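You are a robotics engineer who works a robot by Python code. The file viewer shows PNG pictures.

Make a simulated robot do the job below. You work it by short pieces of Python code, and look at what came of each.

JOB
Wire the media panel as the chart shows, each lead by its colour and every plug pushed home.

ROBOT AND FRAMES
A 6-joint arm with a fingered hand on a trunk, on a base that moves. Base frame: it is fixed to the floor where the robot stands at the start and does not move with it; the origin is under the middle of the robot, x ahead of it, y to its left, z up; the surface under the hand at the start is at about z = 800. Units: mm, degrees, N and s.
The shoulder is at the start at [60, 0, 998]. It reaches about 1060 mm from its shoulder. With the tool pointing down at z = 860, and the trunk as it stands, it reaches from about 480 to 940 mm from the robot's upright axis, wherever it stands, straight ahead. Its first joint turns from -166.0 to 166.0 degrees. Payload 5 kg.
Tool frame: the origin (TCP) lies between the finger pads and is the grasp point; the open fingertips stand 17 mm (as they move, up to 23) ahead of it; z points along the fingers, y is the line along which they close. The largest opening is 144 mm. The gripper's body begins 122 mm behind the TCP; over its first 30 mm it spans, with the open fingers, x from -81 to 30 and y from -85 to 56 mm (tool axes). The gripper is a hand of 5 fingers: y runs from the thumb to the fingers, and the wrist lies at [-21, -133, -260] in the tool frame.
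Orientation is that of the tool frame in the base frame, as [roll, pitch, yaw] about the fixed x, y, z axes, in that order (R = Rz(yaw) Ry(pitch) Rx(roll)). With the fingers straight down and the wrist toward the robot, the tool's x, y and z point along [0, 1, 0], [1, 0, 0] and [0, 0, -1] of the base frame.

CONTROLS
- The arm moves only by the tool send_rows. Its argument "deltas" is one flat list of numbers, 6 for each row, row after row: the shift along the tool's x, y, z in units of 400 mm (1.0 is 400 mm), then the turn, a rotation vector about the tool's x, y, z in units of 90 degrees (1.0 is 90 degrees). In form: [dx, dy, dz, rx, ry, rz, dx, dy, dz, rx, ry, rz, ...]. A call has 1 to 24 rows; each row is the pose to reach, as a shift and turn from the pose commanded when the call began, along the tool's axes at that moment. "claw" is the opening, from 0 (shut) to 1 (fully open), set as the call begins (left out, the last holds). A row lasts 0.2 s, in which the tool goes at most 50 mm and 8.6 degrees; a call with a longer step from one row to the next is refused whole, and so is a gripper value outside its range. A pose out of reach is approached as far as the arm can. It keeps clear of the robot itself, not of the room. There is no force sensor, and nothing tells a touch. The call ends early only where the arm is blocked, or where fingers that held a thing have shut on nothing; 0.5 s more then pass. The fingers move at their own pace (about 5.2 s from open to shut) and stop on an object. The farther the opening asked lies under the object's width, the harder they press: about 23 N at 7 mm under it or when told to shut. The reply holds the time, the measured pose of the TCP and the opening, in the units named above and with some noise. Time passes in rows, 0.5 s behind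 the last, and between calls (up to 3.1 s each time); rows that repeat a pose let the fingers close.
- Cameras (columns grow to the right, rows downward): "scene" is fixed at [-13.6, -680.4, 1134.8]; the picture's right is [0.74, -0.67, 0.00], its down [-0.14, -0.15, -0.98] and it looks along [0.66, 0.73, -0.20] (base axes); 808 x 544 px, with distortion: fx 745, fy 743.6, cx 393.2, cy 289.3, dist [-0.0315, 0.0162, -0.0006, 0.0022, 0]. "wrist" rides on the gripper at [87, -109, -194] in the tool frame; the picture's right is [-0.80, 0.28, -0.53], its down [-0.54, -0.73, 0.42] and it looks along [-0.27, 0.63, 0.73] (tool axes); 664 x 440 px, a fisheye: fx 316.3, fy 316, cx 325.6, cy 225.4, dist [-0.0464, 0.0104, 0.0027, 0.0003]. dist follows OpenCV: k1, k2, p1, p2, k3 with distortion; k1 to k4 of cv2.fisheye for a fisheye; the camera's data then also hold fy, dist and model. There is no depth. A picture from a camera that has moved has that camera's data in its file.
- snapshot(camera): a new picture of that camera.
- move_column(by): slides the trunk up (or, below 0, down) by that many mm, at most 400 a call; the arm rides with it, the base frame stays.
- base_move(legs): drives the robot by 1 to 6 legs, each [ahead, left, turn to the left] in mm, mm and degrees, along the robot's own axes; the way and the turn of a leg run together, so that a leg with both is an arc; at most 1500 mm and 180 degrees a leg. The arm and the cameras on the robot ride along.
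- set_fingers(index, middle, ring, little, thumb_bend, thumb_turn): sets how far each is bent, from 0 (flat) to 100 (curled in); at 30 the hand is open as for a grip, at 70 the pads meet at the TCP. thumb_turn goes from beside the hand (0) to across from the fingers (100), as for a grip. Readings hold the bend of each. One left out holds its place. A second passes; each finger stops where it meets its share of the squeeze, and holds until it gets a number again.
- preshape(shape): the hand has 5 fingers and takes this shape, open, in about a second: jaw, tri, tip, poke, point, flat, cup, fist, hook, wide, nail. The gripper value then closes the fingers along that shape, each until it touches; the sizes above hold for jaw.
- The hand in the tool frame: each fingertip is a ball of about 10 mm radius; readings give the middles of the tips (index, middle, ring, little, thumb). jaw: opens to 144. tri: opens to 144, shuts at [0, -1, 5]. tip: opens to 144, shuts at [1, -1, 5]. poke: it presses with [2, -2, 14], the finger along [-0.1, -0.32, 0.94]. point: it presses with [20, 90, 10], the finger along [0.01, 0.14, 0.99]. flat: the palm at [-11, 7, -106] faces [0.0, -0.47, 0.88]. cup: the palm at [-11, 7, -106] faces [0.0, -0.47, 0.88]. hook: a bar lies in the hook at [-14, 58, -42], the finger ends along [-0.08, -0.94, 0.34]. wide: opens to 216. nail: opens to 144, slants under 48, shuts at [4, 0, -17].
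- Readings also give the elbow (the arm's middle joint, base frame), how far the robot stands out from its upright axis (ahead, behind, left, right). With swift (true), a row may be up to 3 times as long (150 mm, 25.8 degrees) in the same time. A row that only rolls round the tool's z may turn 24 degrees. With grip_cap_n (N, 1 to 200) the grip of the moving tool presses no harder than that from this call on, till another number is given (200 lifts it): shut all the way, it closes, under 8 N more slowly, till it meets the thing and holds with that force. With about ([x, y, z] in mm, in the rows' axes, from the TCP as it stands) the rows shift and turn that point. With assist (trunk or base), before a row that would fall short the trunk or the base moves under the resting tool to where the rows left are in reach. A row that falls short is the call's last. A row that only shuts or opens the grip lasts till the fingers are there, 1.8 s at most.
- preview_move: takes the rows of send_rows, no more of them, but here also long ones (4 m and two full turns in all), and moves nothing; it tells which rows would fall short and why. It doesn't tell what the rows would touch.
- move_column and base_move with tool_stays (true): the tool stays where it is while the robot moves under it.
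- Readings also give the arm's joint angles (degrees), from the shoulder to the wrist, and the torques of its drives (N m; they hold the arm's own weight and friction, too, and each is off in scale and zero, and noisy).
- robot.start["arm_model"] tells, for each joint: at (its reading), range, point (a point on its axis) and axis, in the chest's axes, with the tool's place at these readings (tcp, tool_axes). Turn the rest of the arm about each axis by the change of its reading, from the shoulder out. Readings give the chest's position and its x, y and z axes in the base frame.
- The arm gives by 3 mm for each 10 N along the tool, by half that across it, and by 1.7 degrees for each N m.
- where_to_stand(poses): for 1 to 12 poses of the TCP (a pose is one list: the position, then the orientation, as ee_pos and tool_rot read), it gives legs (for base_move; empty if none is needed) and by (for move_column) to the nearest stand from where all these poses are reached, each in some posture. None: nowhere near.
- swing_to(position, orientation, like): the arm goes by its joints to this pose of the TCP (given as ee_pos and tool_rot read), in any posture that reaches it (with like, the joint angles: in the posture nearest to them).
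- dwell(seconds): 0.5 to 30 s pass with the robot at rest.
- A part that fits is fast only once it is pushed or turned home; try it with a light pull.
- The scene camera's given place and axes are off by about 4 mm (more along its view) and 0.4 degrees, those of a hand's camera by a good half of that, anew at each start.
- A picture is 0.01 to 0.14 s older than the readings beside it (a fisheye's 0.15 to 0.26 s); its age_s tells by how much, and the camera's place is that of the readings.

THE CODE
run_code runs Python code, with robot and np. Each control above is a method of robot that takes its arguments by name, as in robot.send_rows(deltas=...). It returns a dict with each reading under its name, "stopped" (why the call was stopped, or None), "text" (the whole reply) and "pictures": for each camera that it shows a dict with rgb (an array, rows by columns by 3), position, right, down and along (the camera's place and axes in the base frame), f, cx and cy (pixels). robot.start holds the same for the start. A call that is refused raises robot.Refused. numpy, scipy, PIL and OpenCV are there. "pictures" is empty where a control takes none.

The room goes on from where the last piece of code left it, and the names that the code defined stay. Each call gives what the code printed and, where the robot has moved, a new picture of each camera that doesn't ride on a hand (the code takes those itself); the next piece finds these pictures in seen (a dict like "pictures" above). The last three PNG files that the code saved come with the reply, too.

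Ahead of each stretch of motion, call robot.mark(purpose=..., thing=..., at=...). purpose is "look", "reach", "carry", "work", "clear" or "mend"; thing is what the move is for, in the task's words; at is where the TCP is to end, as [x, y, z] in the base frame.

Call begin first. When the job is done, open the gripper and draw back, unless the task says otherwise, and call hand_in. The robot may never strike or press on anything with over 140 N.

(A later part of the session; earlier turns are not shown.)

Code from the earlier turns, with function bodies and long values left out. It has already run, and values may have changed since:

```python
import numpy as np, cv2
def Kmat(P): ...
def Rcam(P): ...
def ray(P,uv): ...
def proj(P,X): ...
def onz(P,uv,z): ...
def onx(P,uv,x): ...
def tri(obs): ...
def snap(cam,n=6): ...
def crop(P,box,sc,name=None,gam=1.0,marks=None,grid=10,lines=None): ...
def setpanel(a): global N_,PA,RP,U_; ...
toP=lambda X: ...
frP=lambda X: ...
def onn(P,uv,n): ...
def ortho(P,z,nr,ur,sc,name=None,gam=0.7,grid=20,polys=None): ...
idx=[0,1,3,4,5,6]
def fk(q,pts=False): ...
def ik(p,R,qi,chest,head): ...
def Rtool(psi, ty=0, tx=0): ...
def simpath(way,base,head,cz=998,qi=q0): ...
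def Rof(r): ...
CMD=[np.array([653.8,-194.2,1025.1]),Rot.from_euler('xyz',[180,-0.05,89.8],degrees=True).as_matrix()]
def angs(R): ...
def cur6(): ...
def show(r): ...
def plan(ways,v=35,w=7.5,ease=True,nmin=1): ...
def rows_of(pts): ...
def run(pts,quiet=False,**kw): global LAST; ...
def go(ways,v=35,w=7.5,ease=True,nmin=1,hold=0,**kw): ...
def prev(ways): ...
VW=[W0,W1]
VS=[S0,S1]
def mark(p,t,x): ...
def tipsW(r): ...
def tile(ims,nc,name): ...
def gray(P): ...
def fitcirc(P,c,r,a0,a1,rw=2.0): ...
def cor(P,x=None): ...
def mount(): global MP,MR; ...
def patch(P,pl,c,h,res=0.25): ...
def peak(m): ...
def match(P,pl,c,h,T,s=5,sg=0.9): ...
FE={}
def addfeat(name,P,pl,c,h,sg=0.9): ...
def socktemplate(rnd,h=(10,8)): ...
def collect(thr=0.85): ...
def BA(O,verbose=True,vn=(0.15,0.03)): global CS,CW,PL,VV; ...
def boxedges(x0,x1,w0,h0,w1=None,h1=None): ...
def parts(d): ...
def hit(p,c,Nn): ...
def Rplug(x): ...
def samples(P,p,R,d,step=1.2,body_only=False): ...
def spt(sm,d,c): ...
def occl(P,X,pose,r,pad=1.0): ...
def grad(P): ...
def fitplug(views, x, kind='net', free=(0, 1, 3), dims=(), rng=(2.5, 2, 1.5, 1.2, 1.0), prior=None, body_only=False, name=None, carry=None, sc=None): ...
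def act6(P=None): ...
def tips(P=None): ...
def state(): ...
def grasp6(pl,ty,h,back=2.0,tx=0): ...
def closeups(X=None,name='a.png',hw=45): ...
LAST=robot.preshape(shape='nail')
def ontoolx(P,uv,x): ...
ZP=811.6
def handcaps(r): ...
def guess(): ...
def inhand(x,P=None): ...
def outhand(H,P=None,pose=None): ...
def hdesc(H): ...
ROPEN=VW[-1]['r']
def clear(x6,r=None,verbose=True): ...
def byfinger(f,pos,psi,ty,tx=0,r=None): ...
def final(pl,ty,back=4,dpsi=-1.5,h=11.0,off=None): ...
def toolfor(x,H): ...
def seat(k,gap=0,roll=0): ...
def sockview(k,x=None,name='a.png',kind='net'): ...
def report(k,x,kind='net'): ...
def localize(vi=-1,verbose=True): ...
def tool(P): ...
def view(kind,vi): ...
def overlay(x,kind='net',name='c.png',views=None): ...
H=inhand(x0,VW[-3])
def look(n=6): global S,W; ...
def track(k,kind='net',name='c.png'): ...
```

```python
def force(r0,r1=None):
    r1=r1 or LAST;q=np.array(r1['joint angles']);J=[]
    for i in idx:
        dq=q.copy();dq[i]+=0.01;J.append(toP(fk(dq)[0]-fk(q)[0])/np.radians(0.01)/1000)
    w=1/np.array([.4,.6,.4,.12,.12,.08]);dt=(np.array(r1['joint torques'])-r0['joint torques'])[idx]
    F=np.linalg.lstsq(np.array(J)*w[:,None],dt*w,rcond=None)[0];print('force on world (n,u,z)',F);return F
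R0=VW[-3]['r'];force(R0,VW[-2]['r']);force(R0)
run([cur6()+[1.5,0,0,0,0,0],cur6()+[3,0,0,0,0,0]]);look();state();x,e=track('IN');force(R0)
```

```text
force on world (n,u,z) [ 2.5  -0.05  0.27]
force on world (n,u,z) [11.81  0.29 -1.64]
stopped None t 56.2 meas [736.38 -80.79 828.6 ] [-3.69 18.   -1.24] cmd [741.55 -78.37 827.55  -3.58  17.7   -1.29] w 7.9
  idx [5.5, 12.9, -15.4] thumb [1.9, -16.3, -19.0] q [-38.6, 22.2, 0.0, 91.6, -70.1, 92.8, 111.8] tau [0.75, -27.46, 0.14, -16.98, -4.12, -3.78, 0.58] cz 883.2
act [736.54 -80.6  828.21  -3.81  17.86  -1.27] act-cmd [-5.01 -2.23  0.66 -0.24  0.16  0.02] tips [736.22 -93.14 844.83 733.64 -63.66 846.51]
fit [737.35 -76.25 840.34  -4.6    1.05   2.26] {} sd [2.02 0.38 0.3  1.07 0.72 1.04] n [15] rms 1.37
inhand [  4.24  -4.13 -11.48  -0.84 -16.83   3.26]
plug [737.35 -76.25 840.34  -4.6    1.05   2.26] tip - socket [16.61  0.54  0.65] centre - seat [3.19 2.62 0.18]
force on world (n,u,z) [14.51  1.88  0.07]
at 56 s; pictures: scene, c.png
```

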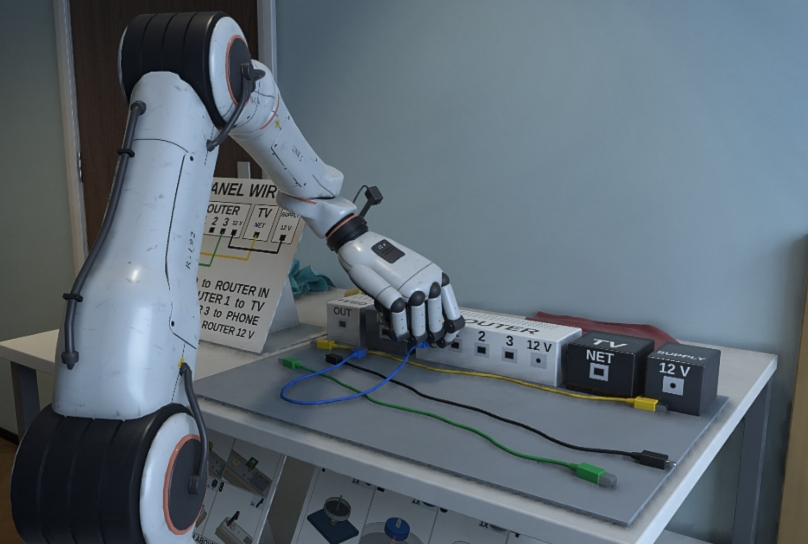

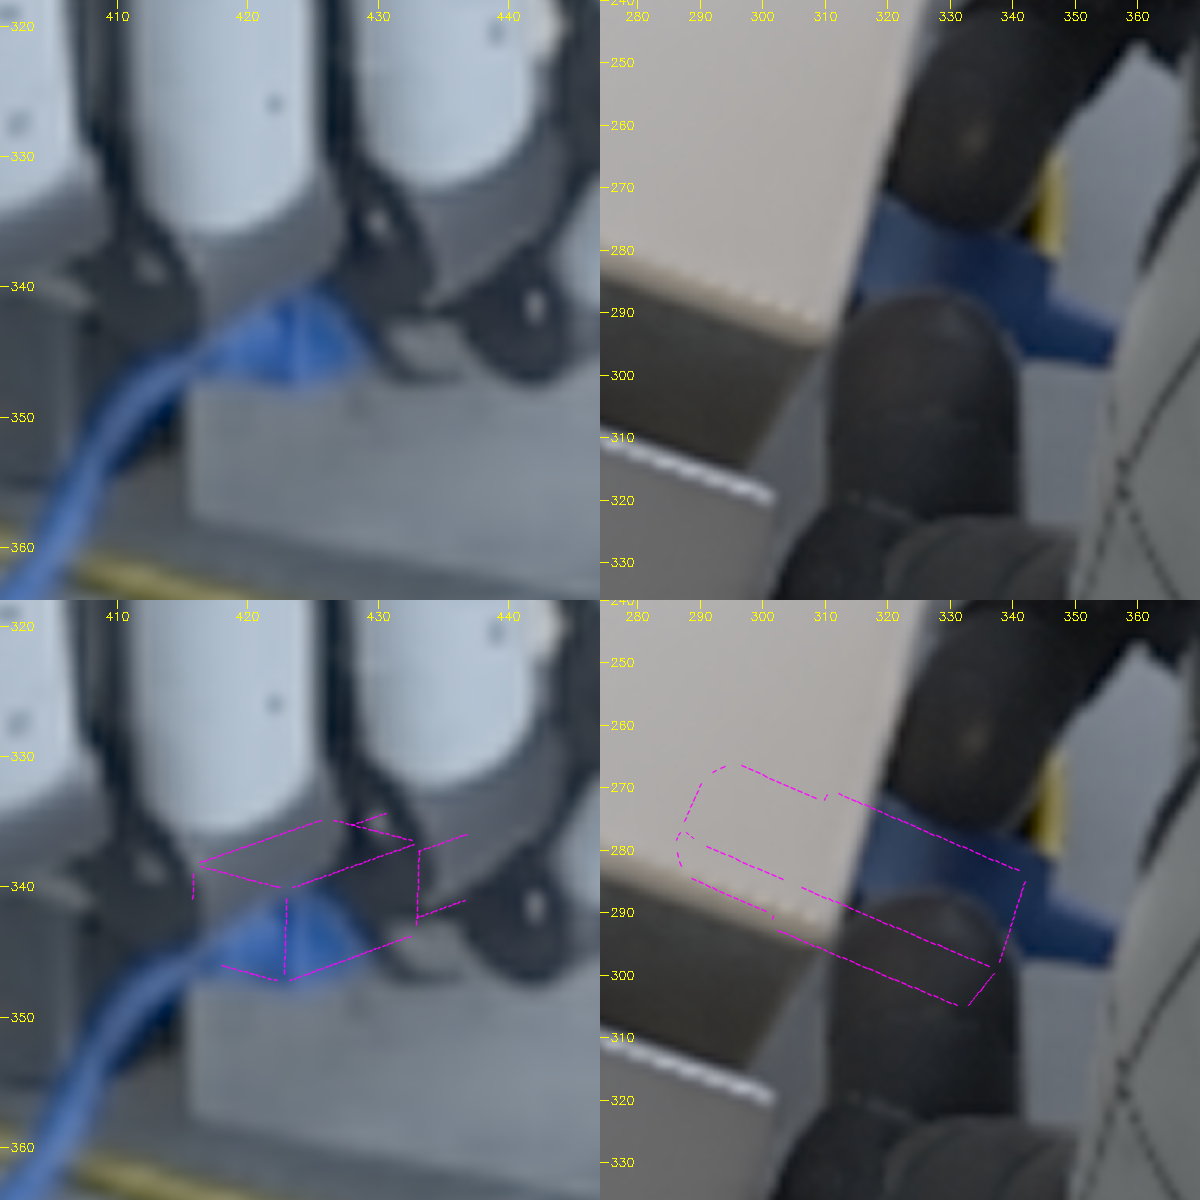

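```python
def depth(k,kind='net',vi=-1,gap=1.0,name=None):
    x,d=fitplug([view('w',vi)],seat(k,gap),kind,free=(0,1),prior=[5,1,.3,1,.7,1],body_only=True,rng=(3,2,1.5,1));print(k,'gap',round(seat(k)[0]-x[0],2))
    if name: overlay(x,kind,name)
    return x
depth('IN',vi=-2);depth('IN')
go([cur6()+[-11,0,0,0,0,0]],v=6);look();state();force(R0);depth('IN',name='c.png')
```

```text
fit [732.73 -79.13 840.17   0.15   0.     0.  ] {} sd [0.15 0.19] n [17] rms 1.39
IN gap 1.43
fit [733.88 -78.67 840.17   0.15   0.     0.  ] {} sd [0.14 0.22] n [13] rms 1.02
IN gap 0.27
stopped None t 57.3 meas [733.49 -79.95 828.2 ] [-3.25 17.71 -1.43] cmd [730.55 -78.37 827.55  -3.58  17.7   -1.29] w 7.5
  idx [5.5, 12.9, -15.4] thumb [3.7, -16.7, -18.7] q [-38.8, 21.3, 0.0, 92.9, -70.1, 92.2, 112.1] tau [0.73, -26.53, -0.23, -10.56, -1.79, 1.14, -0.1] cz 883.4
act [734.24 -81.04 827.66  -3.18  17.88  -1.46] act-cmd [ 3.69 -2.67  0.11  0.39  0.18 -0.17] tips [734.05 -93.53 844.32 732.98 -63.77 846.16]
force on world (n,u,z) [-6.64 -2.12  2.04]
fit [733.86 -79.29 840.17   0.15   0.     0.  ] {} sd [0.13 0.17] n [14] rms 0.66
IN gap 0.3
at 57 s; pictures: scene, c.png
```

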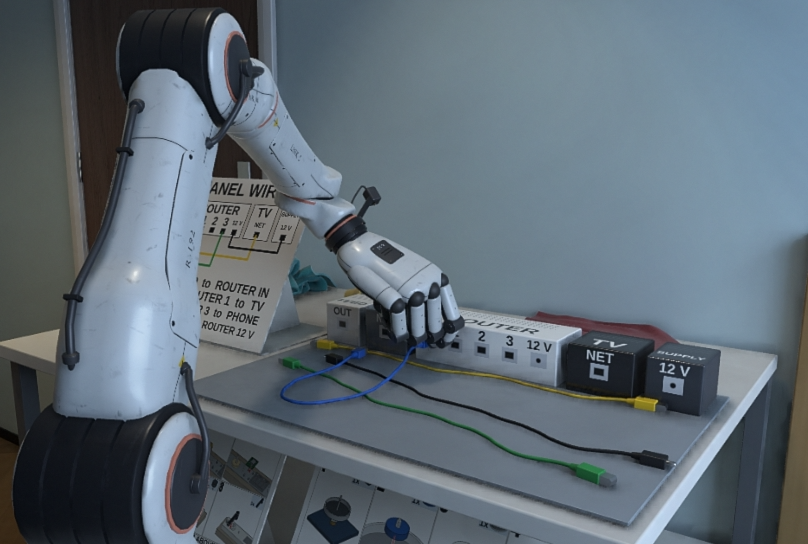

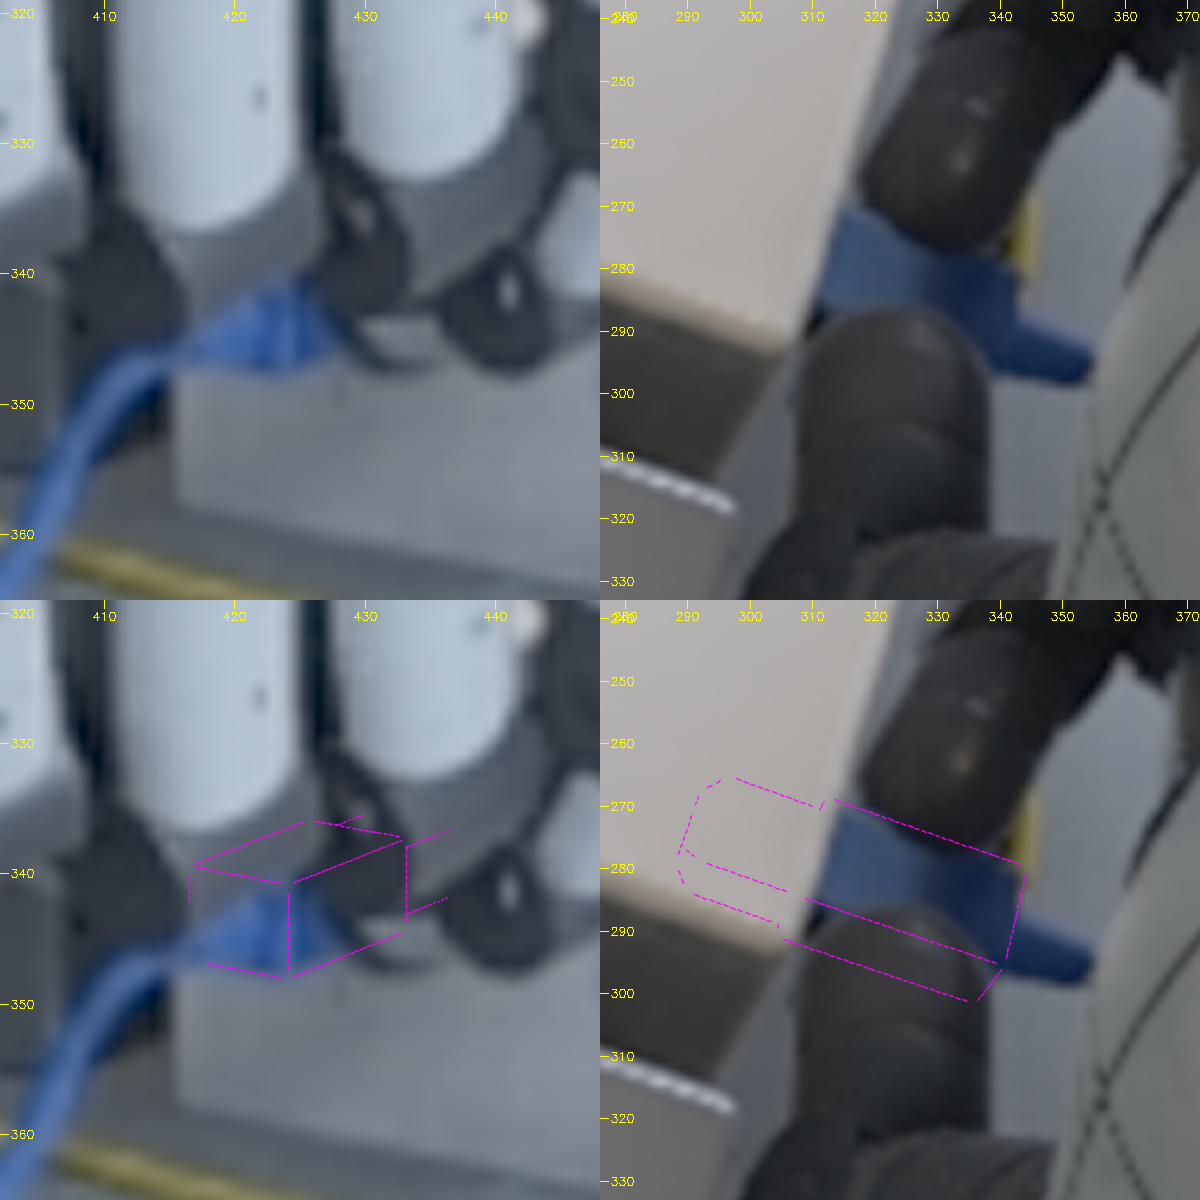

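```python
def release(thing,dn=3,claw=0.16):
    c=cur6()+[dn,0,0,0,0,0];mark('clear',thing,c+[-12,0,30,0,0,0])
    run([c,c,c,c,c+[-1,0,4,0,0,0],c+[-5,0,15,0,0,0],c+[-12,0,30,0,0,0]],claw=claw)
release('blue plug in ROUTER IN')
mark('reach','yellow lead, left plug',(700,95,805))
go([(655,20,905,50,18)]);look();state()
crop(VW[-1],(0,0,664,440),2.2,'a.png',0.7,grid=20)
tile([ortho(view('w',-1),812,(420,780),(-200,180),2.2),ortho(view('s',-1),812,(420,780),(-200,180),2.2)],2,'b.png')
depth('IN',name='c.png')
```

```text
stopped None t 59.1 meas [721.29 -80.06 856.4 ] [-3.42 17.8  -1.33] cmd [721.55 -78.37 857.55  -3.58  17.7   -1.29] w 23.5
  idx [4.3, 23.3, -15.4] thumb [3.1, -23.1, -17.3] q [-39.3, 18.4, 0.0, 92.4, -70.9, 96.0, 108.7] tau [0.43, -25.43, 0.15, -12.92, -2.38, -0.37, 0.01] cz 883.4
stopped None t 61.4 meas [653.02  18.12 904.1 ] [50.19 18.1  -0.38] cmd [655.  20. 905.  50.  18.   0.] w 23.5
  idx [4.3, 23.3, -15.4] thumb [3.1, -23.1, -17.3] q [-43.8, -6.2, 0.0, 114.8, -55.8, 57.8, 82.8] tau [-0.17, -17.22, 0.08, -14.82, -1.93, -1.52, 0.05] cz 883.4
act [653.48  16.63 905.03  50.12  18.05  -0.25] act-cmd [-1.52 -3.37  0.03  0.12  0.05 -0.25] tips [670.87   1.21 921.11 634.15  29.64 922.34]
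fit [733.15 -78.86 840.17   0.15   0.     0.  ] {} sd [5. 1.] n [] rms 0.0
IN gap 1.0
at 61 s; pictures: scene, a.png, b.png, c.png
```

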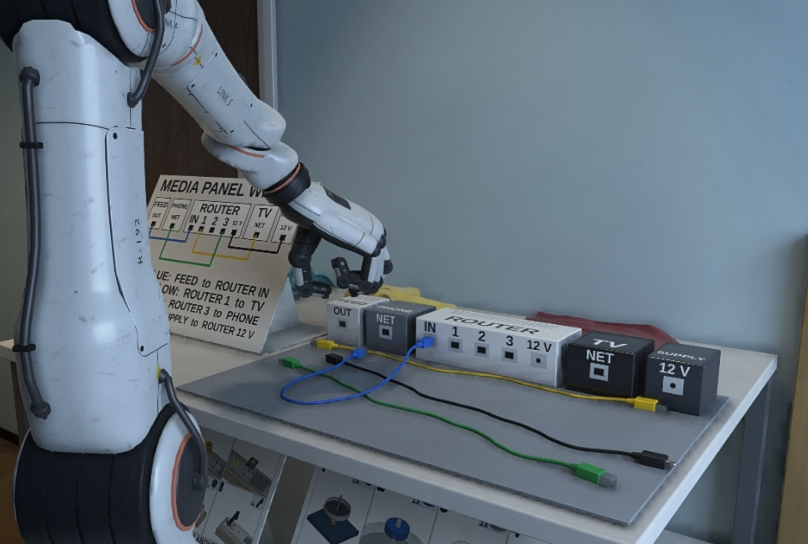

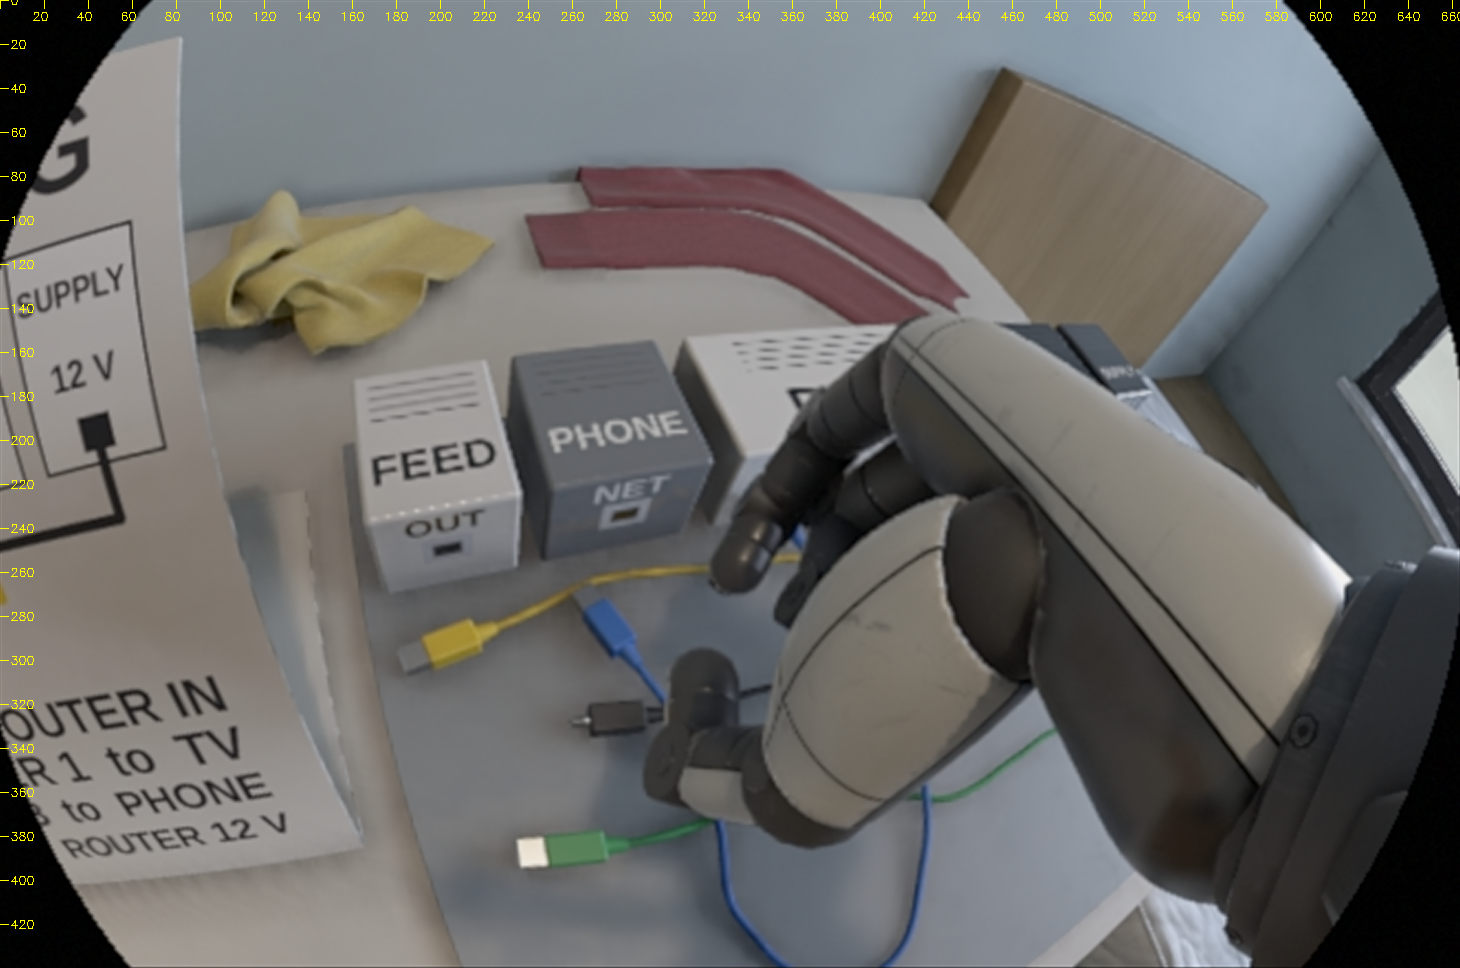

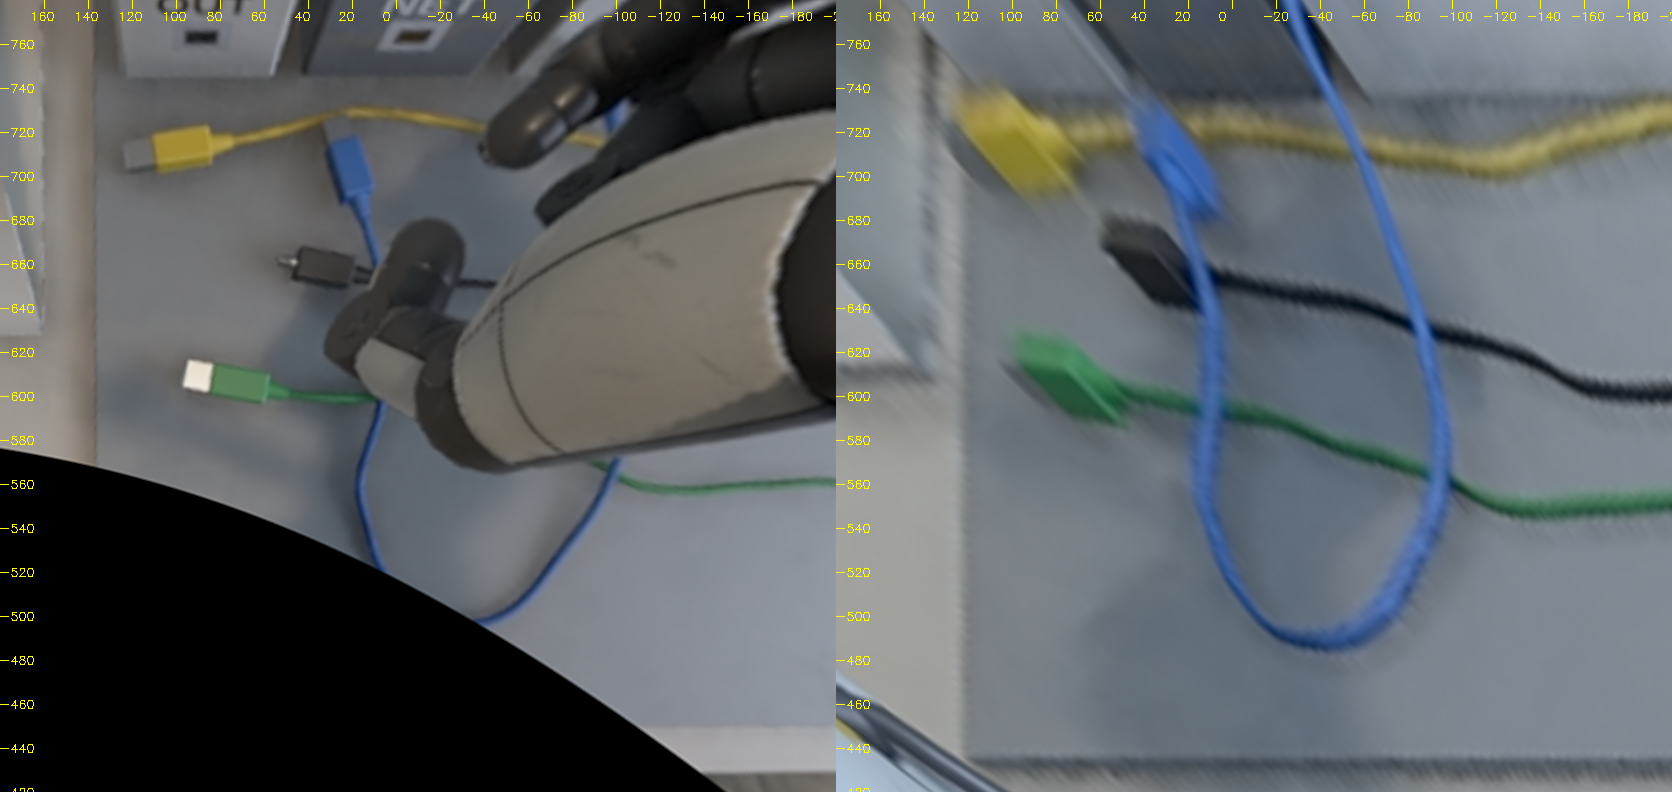

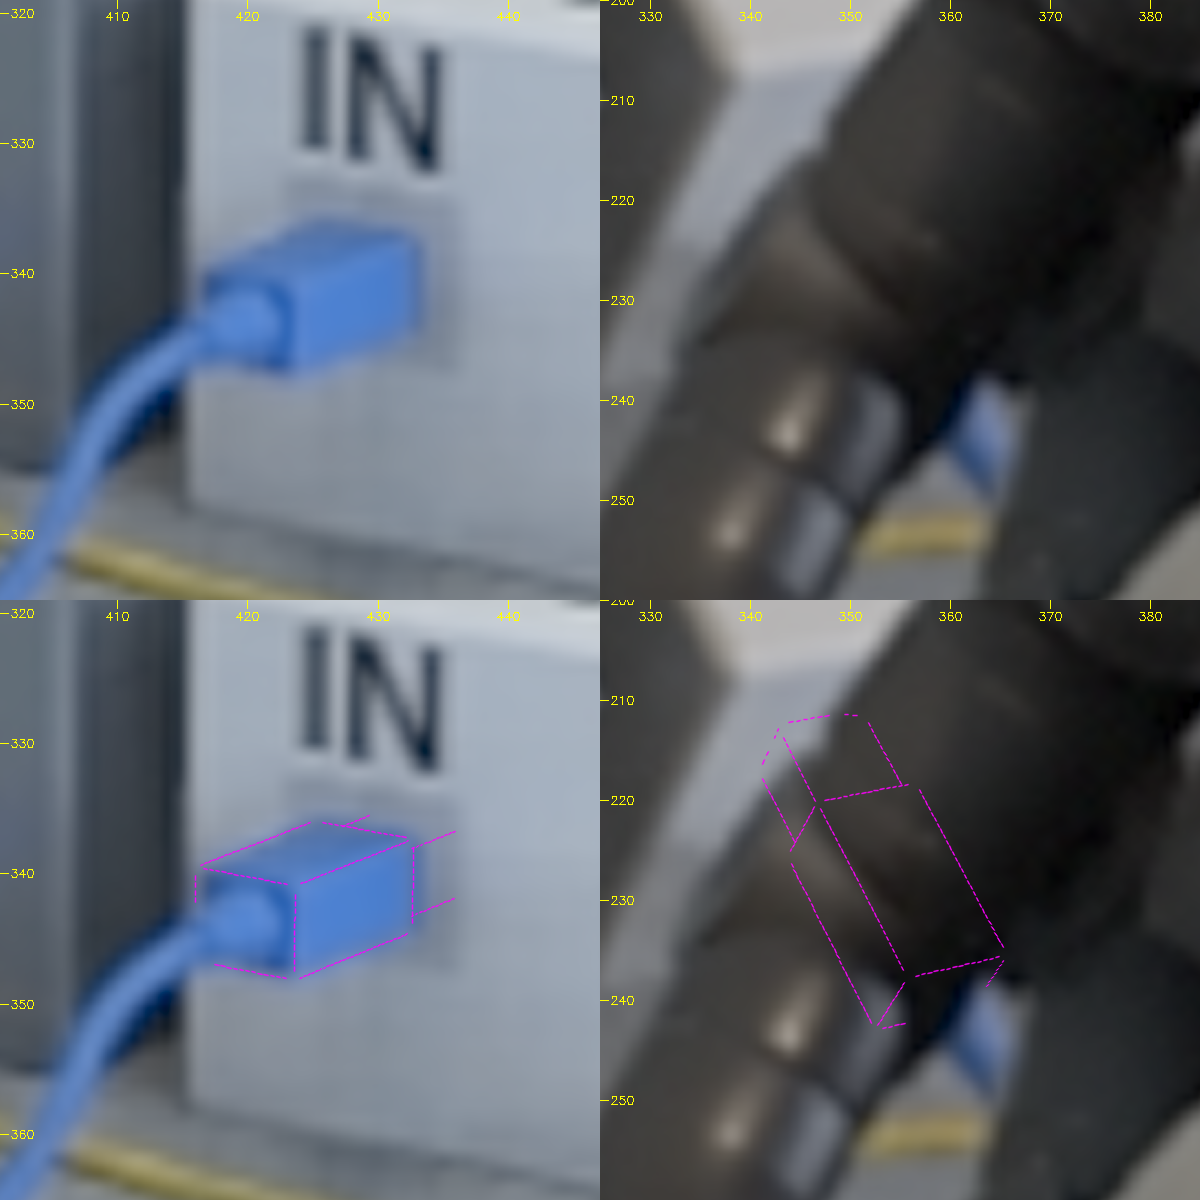

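```python
FE['IN']['until']=23
Pw=view('w',-1);Ps=view('s',0)
for nm,u,h in[('FE',106,(16,12)),('ED',77,(16,12)),('PH',22,(17,12)),('NE',-14,(17,12))]: addfeat(nm,VW[-1],'top',(770,u,872.3),h)
O=[o for o in collect() if o[0] not in(5,6,7,11,12,25,26,27)];BA(O,vn=(0.5,0.06));localize(-1);Pw=view('w',-1);Ps=view('s',0)
for k,obs in {'TR':[(Ps,(320.3,182)),(view('w',0),(122,41)),(Pw,(182/2.2,37/2.2))],'BR':[(Ps,(260.8,354)),(view('w',0),(75,211)),(Pw,(362/2.2,847/2.2))]}.items():
    X,e=tri(obs);print(k,toP(X),e)
bL,d=fitplug([view('s',-1),Pw],[703,21,ZP,20,0,0],free=range(6),prior=[3,3,1,10,10,5],name='c.png')
# outline of the hand in tool planes
def toolplane(P,axis,val,ar,zr,sc,name=None):
    p,R=P['pose'];a=np.arange(ar[0],ar[1],1/sc);z=np.arange(zr[0],zr[1],1/sc);A,Z=np.meshgrid(a,z);X=np.zeros((A.size,3));X[:,axis]=val;X[:,1-axis]=A.ravel();X[:,2]=Z.ravel()
    uv=proj(P,p+X@R.T).reshape(len(z),len(a),2).astype(np.float32);o=cv2.remap(P['rgb'].astype(np.float32),uv[...,0],uv[...,1],cv2.INTER_CUBIC);o=(255*(np.clip(o,0,255)/255)**.55).astype(np.uint8).copy()
    for v in range(ar[0],ar[1],20): x=int((v-ar[0])*sc);cv2.line(o,(x,0),(x,8),(255,255,0),1);cv2.putText(o,str(v),(x-14,20),0,0.4,(255,255,0),1)
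    for v in range(zr[0],zr[1],20): y=int((v-zr[0])*sc);cv2.line(o,(0,y),(8,y),(255,255,0),1);cv2.putText(o,str(v),(10,y+4),0,0.4,(255,255,0),1)
    return o
tile([toolplane(view('s',21),1,40,(-100,60),(-140,10),5),toolplane(view('s',-1),0,0,(-120,80),(-160,10),4.5)],2,'a.png')
P=view('s',21);X=P['pose'][0]+P['pose'][1]@MP;c=proj(P,X);a=crop(P,(c[0]-50,c[1]-40,c[0]+20,c[1]+30),10,None,.5,marks=[c])
P=view('s',22);X=P['pose'][0]+P['pose'][1]@MP;c=proj(P,X);b_=crop(P,(c[0]-35,c[1]-40,c[0]+35,c[1]+30),10,None,.5,marks=[c]);tile([a,b_],2,'b.png')
```

```text
cost 50.05589525482016 {0: (19, 0.06), 1: (20, 0.06), 2: (5, 0.04), 3: (2, 0.1), 4: (2, 0.06), 8: (2, 0.06), 9: (2, 0.05), 16: (2, 0.02), 17: (1, 0.03), 22: (5, 0.04), 23: (6, 0.03), 24: (5, 0.02), 28: (5, 0.05), 29: (8, 0.06), -1: (17, 0.04)}
CW [ 0.19  0.19 -1.36  0.1  -0.14 -0.07] CS [-0.76 -1.63 -2.77 -0.1   0.15  0.17] planes [872.   839.73 746.62] -0.025839879747231353
tips [ 0.04  0.51  0.04 -0.59 -1.32  1.63 -0.21  0.1   1.4  -0.34 -0.33 -0.39  0.03 -0.78  0.1  -0.8 ]
V rms [0.34 0.8  0.4  0.04 0.04 0.05]
{'FEED': [746.5, 91.3, 839.7], 'PHONE': [746.5, 4.0, 839.7], 'IN': [746.6, -77.9, 839.7], '1': [746.6, -121.8, 839.7], '2': [746.6, -166.0, 839.7], '3': [746.6, -210.0, 839.7], '12V': [746.7, -254.1, 839.7], 'TV': [746.7, -339.3, 839.7], 'SUP': [746.7, -433.4, 839.7]}
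loc ['FE', 'ED', 'PH', 'NE'] [ 0.86  0.48  0.56  0.07 -0.09 -0.03] res 0.12
TR [ 780.87  163.53 1064.86] [array([-0.2, -0.1]), array([-0. , -0.4]), array([0.9, 0.7])]
BR [630.6  163.64 803.22] [array([-1.1, -0. ]), array([-0.2,  0.2]), array([ 0.9, -1.9])]
fit [701.83  23.31 813.82  15.71  -6.53   1.1 ] {} sd [0.17 0.09 0.19 0.56 0.93 1.01] n [76, 105] rms 0.75
at 61 s; pictures: c.png, a.png, b.png
```

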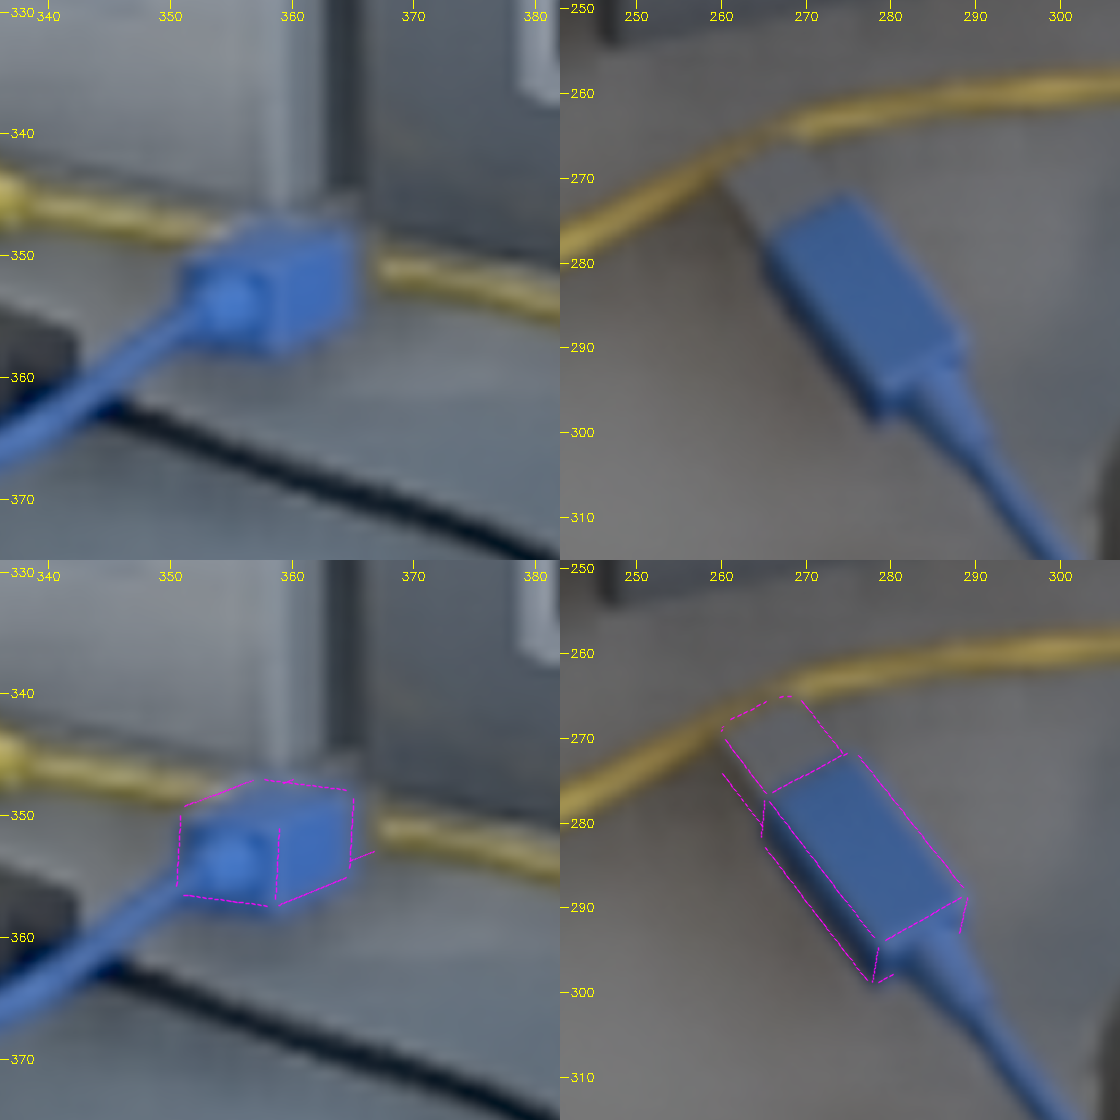

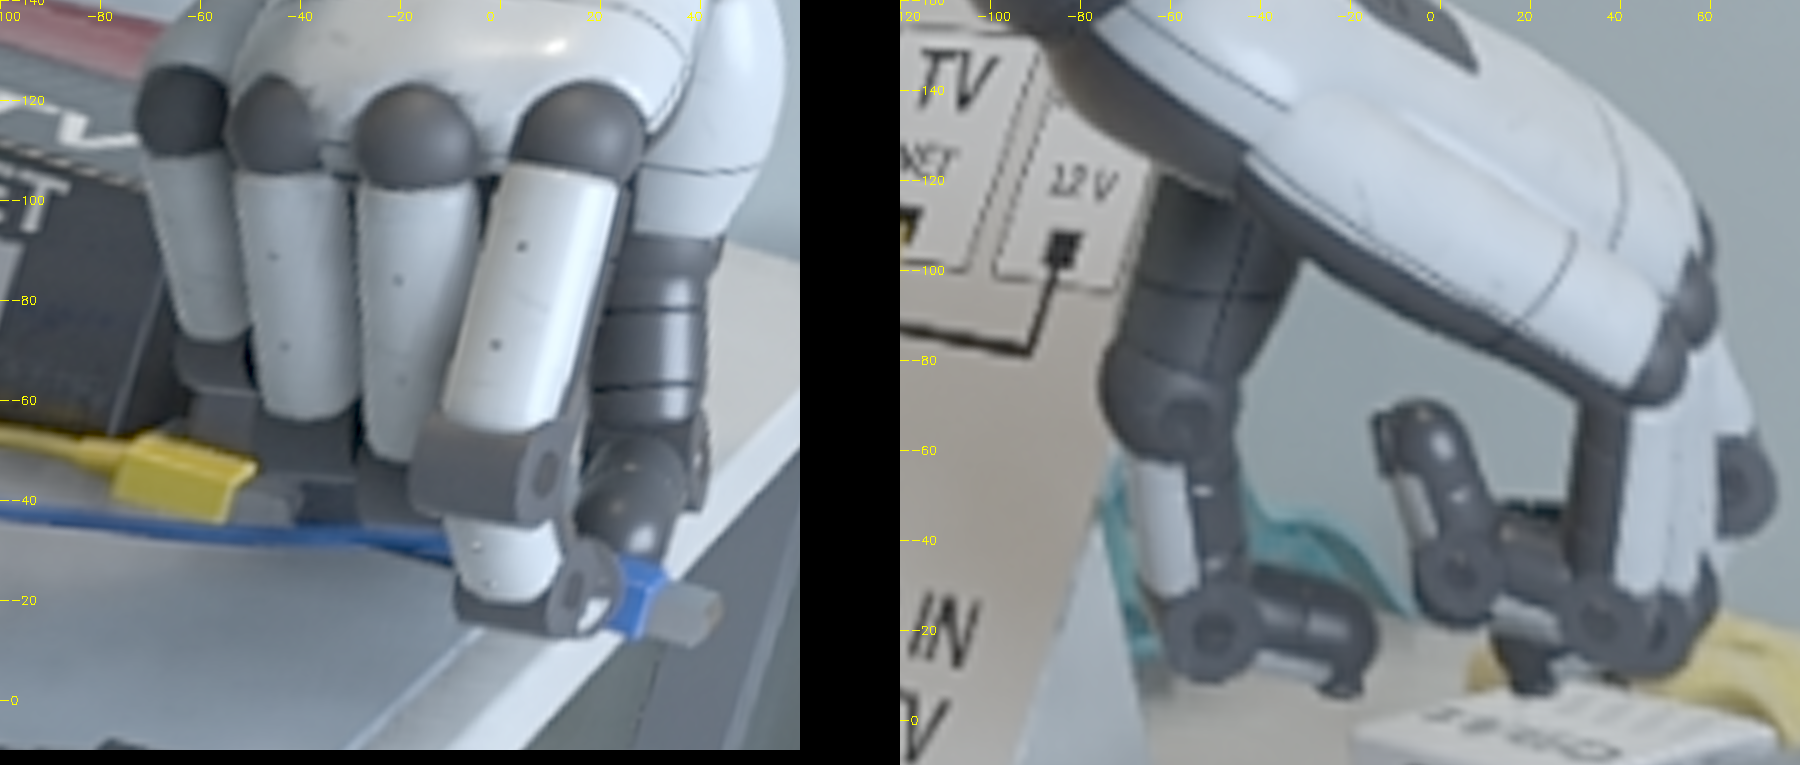

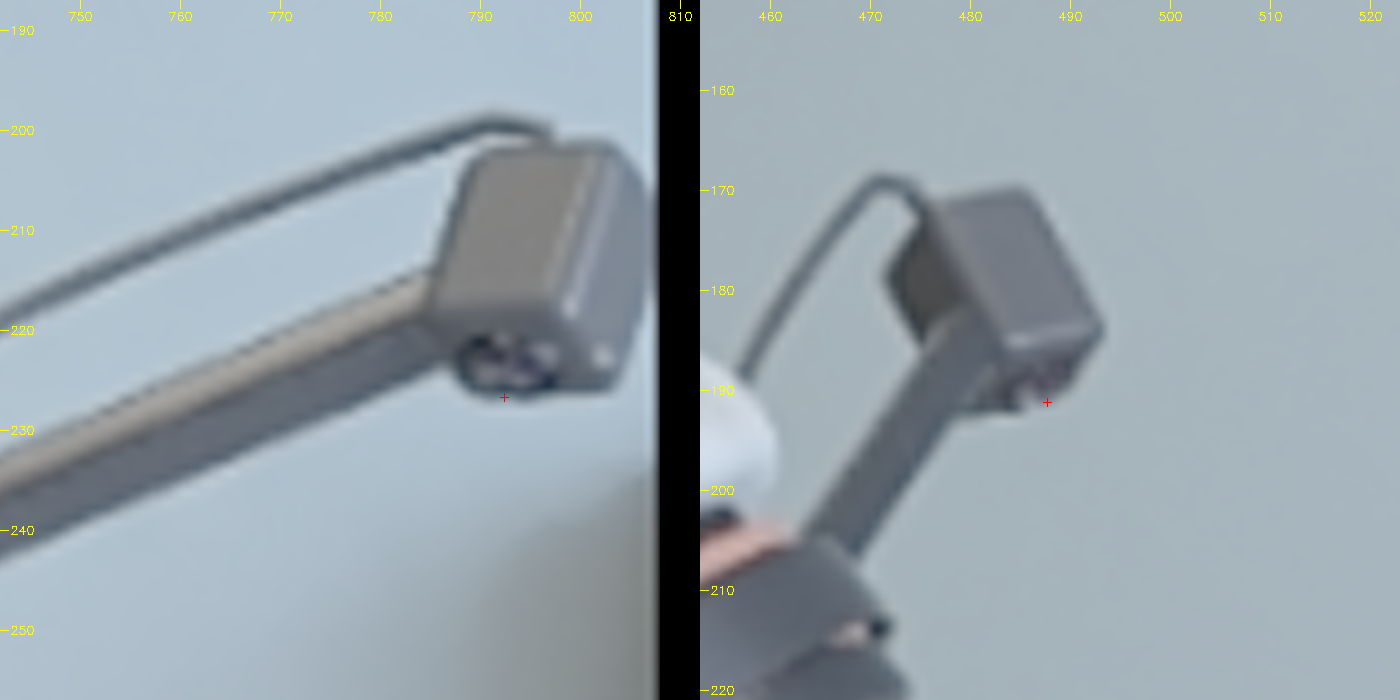

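```python
def handcaps(r):
    t=np.array(r['fingertips']);i=t[0];h=t[4];k=np.clip((i[1]-20)/56,0,1)
    if i[2]<-8:
        dip=i+[1,21,-4.5];pip=np.array([9,60+.4*(i[1]-21),-48]);ip=h+[-1,-28.5,-11];mp=np.array([-2,-62+.4*(h[1]+23),-74])
    else:
        dip=i+(1-k)*np.array([3,11,-19])+k*np.array([2,-3,-20]);pip=(1-k)*np.array([10,42,-38])+k*np.array([9,66,-42])
        ip=h+(1-k)*np.array([0,-13,-27])+k*np.array([0,7,-28]);mp=(1-k)*np.array([0,-49,-71])+k*np.array([0,-61,-73])
    return [(i,dip,10),(dip,pip,12),(pip,np.array([17,45,-108]),13),(h,ip,11),(ip,ip,15.5),(ip,mp,13.5),(np.array([0,-56,-92]),np.array([0,-49,-130]),18),
      (np.array([-15,42,-45]),np.array([-14,12,-48]),13),(np.array([-38,40,-50]),np.array([-37,9,-56]),13),(np.array([-57,32,-64]),np.array([-54,5,-68]),12),
      (np.array([-15,42,-45]),np.array([-14,45,-108]),13),(np.array([-38,40,-50]),np.array([-43,42,-110]),13),(np.array([-57,32,-64]),np.array([-66,34,-118]),12),(t[1],t[3],13),(np.array([-25,-10,-135]),np.array([-25,-55,-170]),45)]
def clear(x6,r=None,verbose=True):
    x6=np.r_[x6,np.zeros(6-len(x6))];R=RP.T@Rtool(*x6[3:6]);caps=handcaps(r or ROPEN);cam=np.array([91.6,-119.7,-206.4])
    caps=[(a,b,13.5 if rad==15.5 else rad) for a,b,rad in caps]+[(cam,cam,17),(cam,np.array([0,-75,-185.]),8),(np.array([-21,-70,-175.]),np.array([-21,-133,-260.]),48)]
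    db=(1e9,);dc={}
    for j,(a,b,rad) in enumerate(caps):
        for t in np.linspace(0,1,9):
            p=x6[:3]+R@(a+t*(b-a));q=np.clip(p,[746.6,-468,800],[832,126,872]);db=min(db,(round(float(np.linalg.norm(p-q)-rad),1),j))
            e=np.array([150.3,0,261.6]);s=np.clip((p-[630.6,0,803.2])@e/(e@e),0,1.0);q=np.array([630.6,max(p[1],163.5),803.2])+s*e;dc[j]=min(dc.get(j,1e9),round(float(np.linalg.norm(p-q)-rad),1))
    if verbose: print('clear boxes',db,'chart',sorted((v,k) for k,v in dc.items())[:4])
    return db[0],min(dc.values())
for ty,tx in[(22,0),(25,0),(25,3),(28,3)]:
    Hh=(np.array([4.5,-2,-11.3]),Rtool(-2,ty,tx).T@RP);print(ty,tx);
    for gap in(0,14,30): clear(toolfor(seat('FEED',gap),Hh),VW[23]['r'])
g=grasp6(bL+[0,0,0,-1,0,0],19,11.3,back=4,tx=2);print(g);clear(g)
mark('reach','blue lead, left plug',g)
go([g+[-4,2,45,5,0,0],g+[0.5,2.5,10,0,0,0]],v=28);look();state()
x,d=fitplug([view('w',-1),view('w',-2),view('s',-2)],bL,free=range(6),prior=[3,3,1,10,10,5],name='c.png')
```

```text
22 0
clear boxes (2.2, 1) chart [(0.2, 6), (7.9, 15), (10.7, 5), (16.9, 16)]
clear boxes (16.2, 1) chart [(-0.1, 6), (2.4, 5), (20.0, 15), (29.0, 16)]
clear boxes (32.2, 1) chart [(1.7, 5), (7.7, 6), (29.5, 4), (32.0, 3)]
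25 0
clear boxes (2.7, 1) chart [(-0.5, 6), (9.3, 5), (17.6, 15), (26.5, 14)]
clear boxes (16.7, 1) chart [(0.6, 6), (1.5, 5), (29.8, 15), (36.9, 14)]
clear boxes (32.7, 1) chart [(2.4, 5), (9.4, 6), (29.1, 4), (31.6, 3)]
25 3
clear boxes (2.7, 1) chart [(3.0, 6), (10.0, 5), (20.9, 15), (29.4, 17)]
clear boxes (16.7, 1) chart [(3.8, 5), (4.7, 6), (33.0, 15), (39.7, 4)]
clear boxes (32.7, 1) chart [(5.4, 5), (13.0, 6), (28.9, 4), (31.4, 3)]
28 3
clear boxes (3.1, 1) chart [(2.6, 6), (8.9, 5), (30.3, 15), (32.7, 14)]
clear boxes (17.1, 1) chart [(3.3, 5), (5.4, 6), (39.3, 4), (41.8, 3)]
clear boxes (33.1, 1) chart [(5.6, 5), (14.5, 6), (28.6, 4), (31.1, 3)]
[700.23  22.27 799.99  14.71  19.     2.  ]
clear boxes (24.4, 2) chart [(49.7, 15), (58.7, 16), (77.1, 5), (81.5, 6)]
stopped None t 63.2 meas [698.13  22.72 809.  ] [15.06 18.81  1.89] cmd [700.73  24.77 809.99  14.71  19.     2.  ] w 23.5
  idx [4.3, 23.3, -15.4] thumb [3.1, -23.1, -17.3] q [-47.7, 16.5, 0.0, 101.4, -65.6, 78.5, 114.4] tau [0.18, -24.73, -0.04, -12.54, -2.06, -0.48, -0.05] cz 883.4
act [699.99  23.76 811.3   15.03  18.91   1.96] act-cmd [-0.74 -1.01  1.31  0.33 -0.09 -0.04] tips [705.28   0.51 826.46 691.58  44.79 829.45]
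fit [702.34  23.3  813.29  14.82  -9.33  -0.01] {} sd [0.08 0.08 0.16 0.46 0.73 0.75] n [69, 115, 65] rms 0.67
at 63 s; pictures: scene, c.png
```

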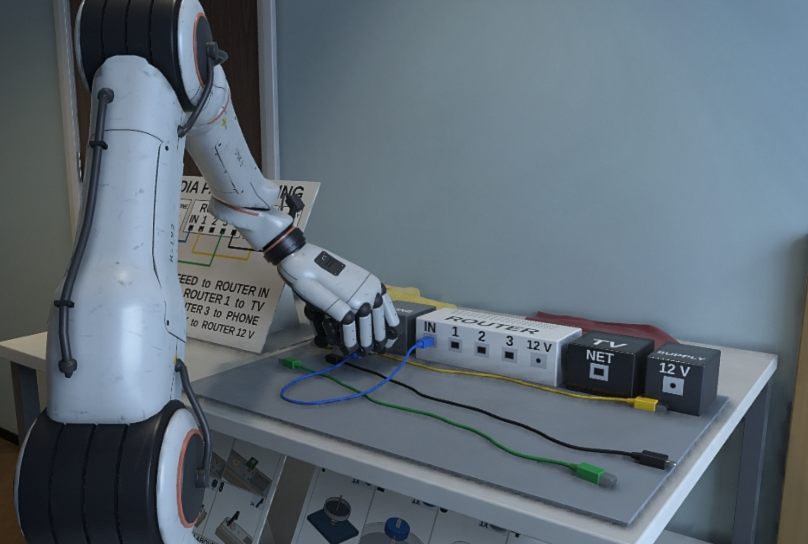

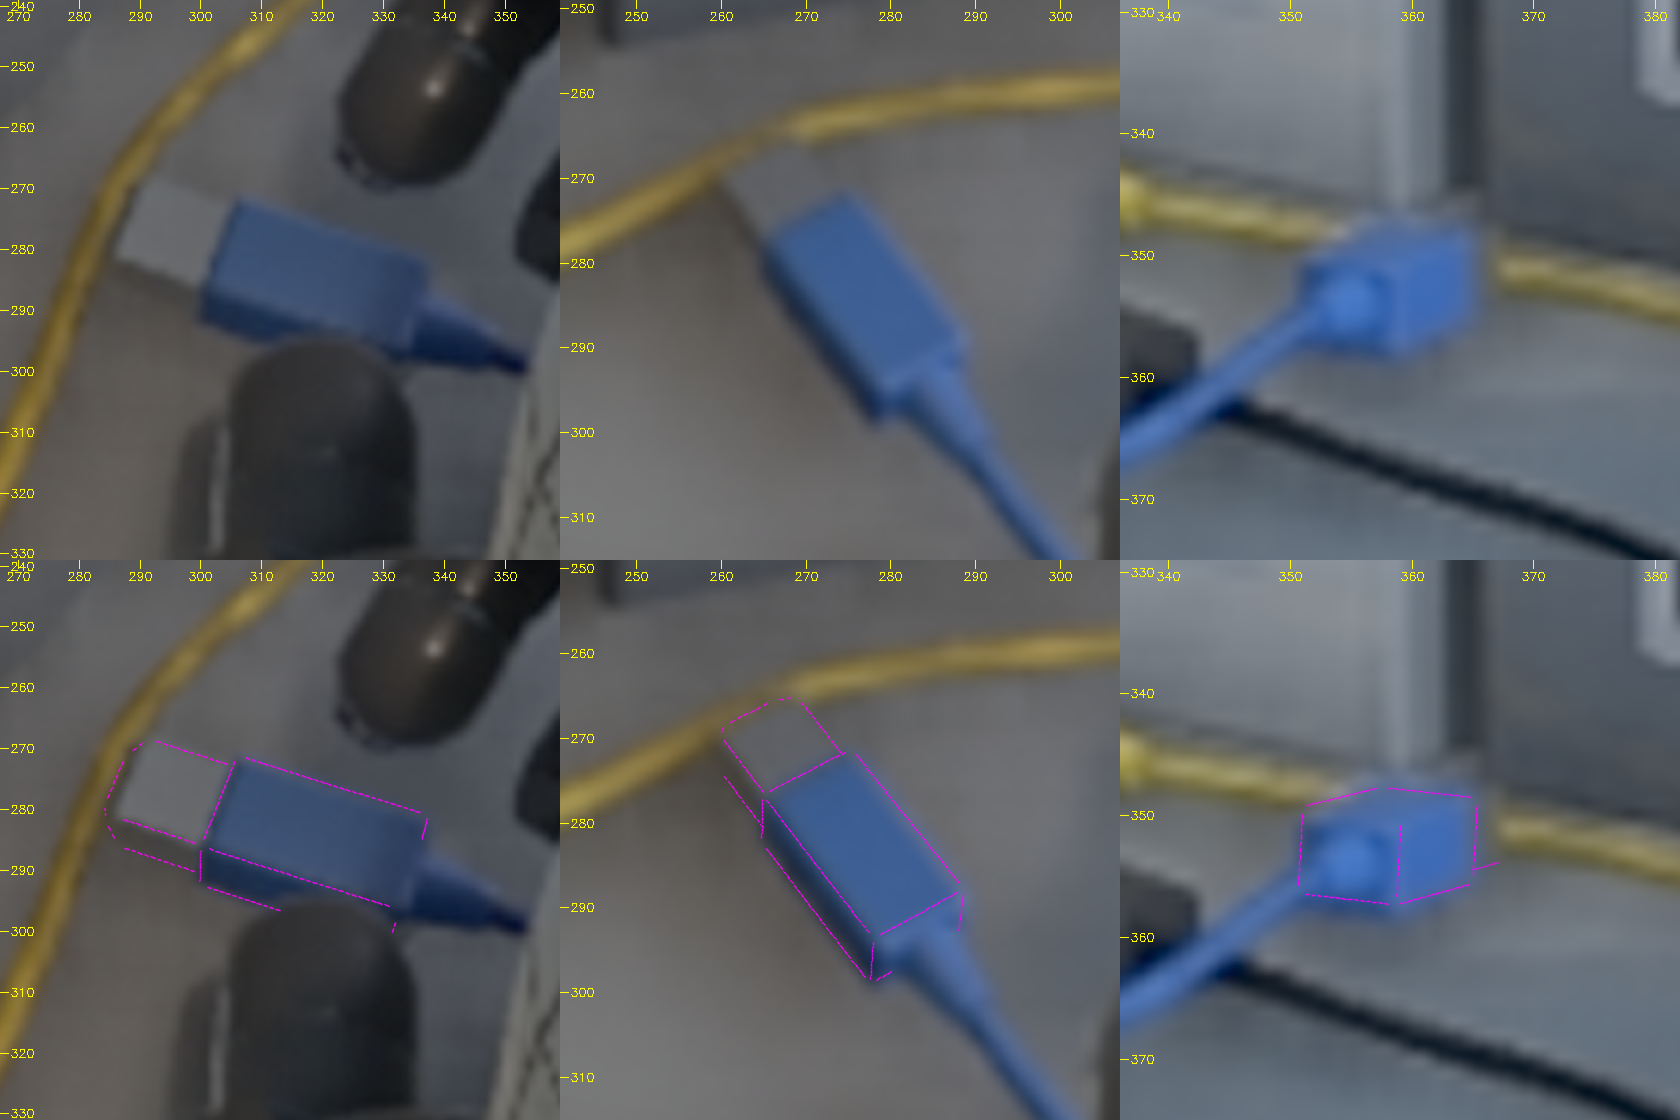

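```python
bL=x.copy();bL[4]=-8.5
c=cur6()+[0,-0.3,-11,-0.7,0,0]
go([c],v=7,quiet=True)
run([c]*4,claw=0,grip_cap_n=5);look();state()
x,d=fitplug([view('w',-1)],bL,free=range(6),prior=[2,2,.5,5,1.5,3]);H=inhand(x);print('inhand',hdesc(H));overlay(x,name='b.png')
mark('carry','blue lead, left plug to FEED',(735,90,828))
go([c+[-2,0,16,0,0,0],c+[-8,8,28,-3,2,0]],v=9);look();state()
x,d=fitplug([view('w',-1)],outhand(H),free=range(6),prior=[2,2,.5,5,1.5,3]);H=inhand(x);print('inhand',hdesc(H));overlay(x)
```

```text
stopped None t 65.9 meas [698.89  22.46 799.7 ] [14.03 19.21  2.08] cmd [700.73  24.47 798.99  14.01  19.     2.  ] w 11.3
  idx [5.1, 15.3, -15.6] thumb [3.2, -17.9, -18.5] q [-47.7, 17.3, 0.0, 101.8, -65.7, 77.7, 116.5] tau [0.98, -23.81, -0.16, -11.42, -1.8, -0.23, -0.02] cz 883.4
act [700.25  23.32 800.05  14.12  19.22   2.04] act-cmd [-0.49 -1.15  1.06  0.11  0.22  0.04] tips [703.81   7.85 815.91 693.07  39.28 819.2 ]
fit [702.05  24.47 813.41  14.97  -7.04   0.27] {} sd [0.11 0.27 0.51 0.67 1.1  1.06] n [69] rms 0.65
inhand [  6.3   -1.15 -11.91   0.67 -26.29  -1.56]
stopped None t 67.4 meas [690.93  30.54 827.6 ] [10.97 21.02  2.24] cmd [692.73  32.47 826.99  11.01  21.     2.  ] w 9.6
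  idx [4.3, 15.1, -15.1] thumb [2.6, -16.7, -17.9] q [-49.6, 15.6, 0.0, 100.4, -66.9, 83.0, 117.3] tau [0.92, -24.08, -0.07, -13.23, -2.19, -0.38, -0.03] cz 883.4
act [692.28  31.21 826.8   11.47  21.     2.17] act-cmd [-0.45 -1.26 -0.19  0.47 -0.    0.17] tips [694.03  15.57 841.85 685.19  46.12 845.06]
fit [693.57  32.59 840.05  11.61  -7.3    2.6 ] {} sd [0.11 0.29 0.54 0.73 1.12 1.58] n [62] rms 0.87
inhand [  6.16  -1.59 -11.77  -0.16 -28.3    0.36]
at 67 s; pictures: scene, b.png, c.png
```

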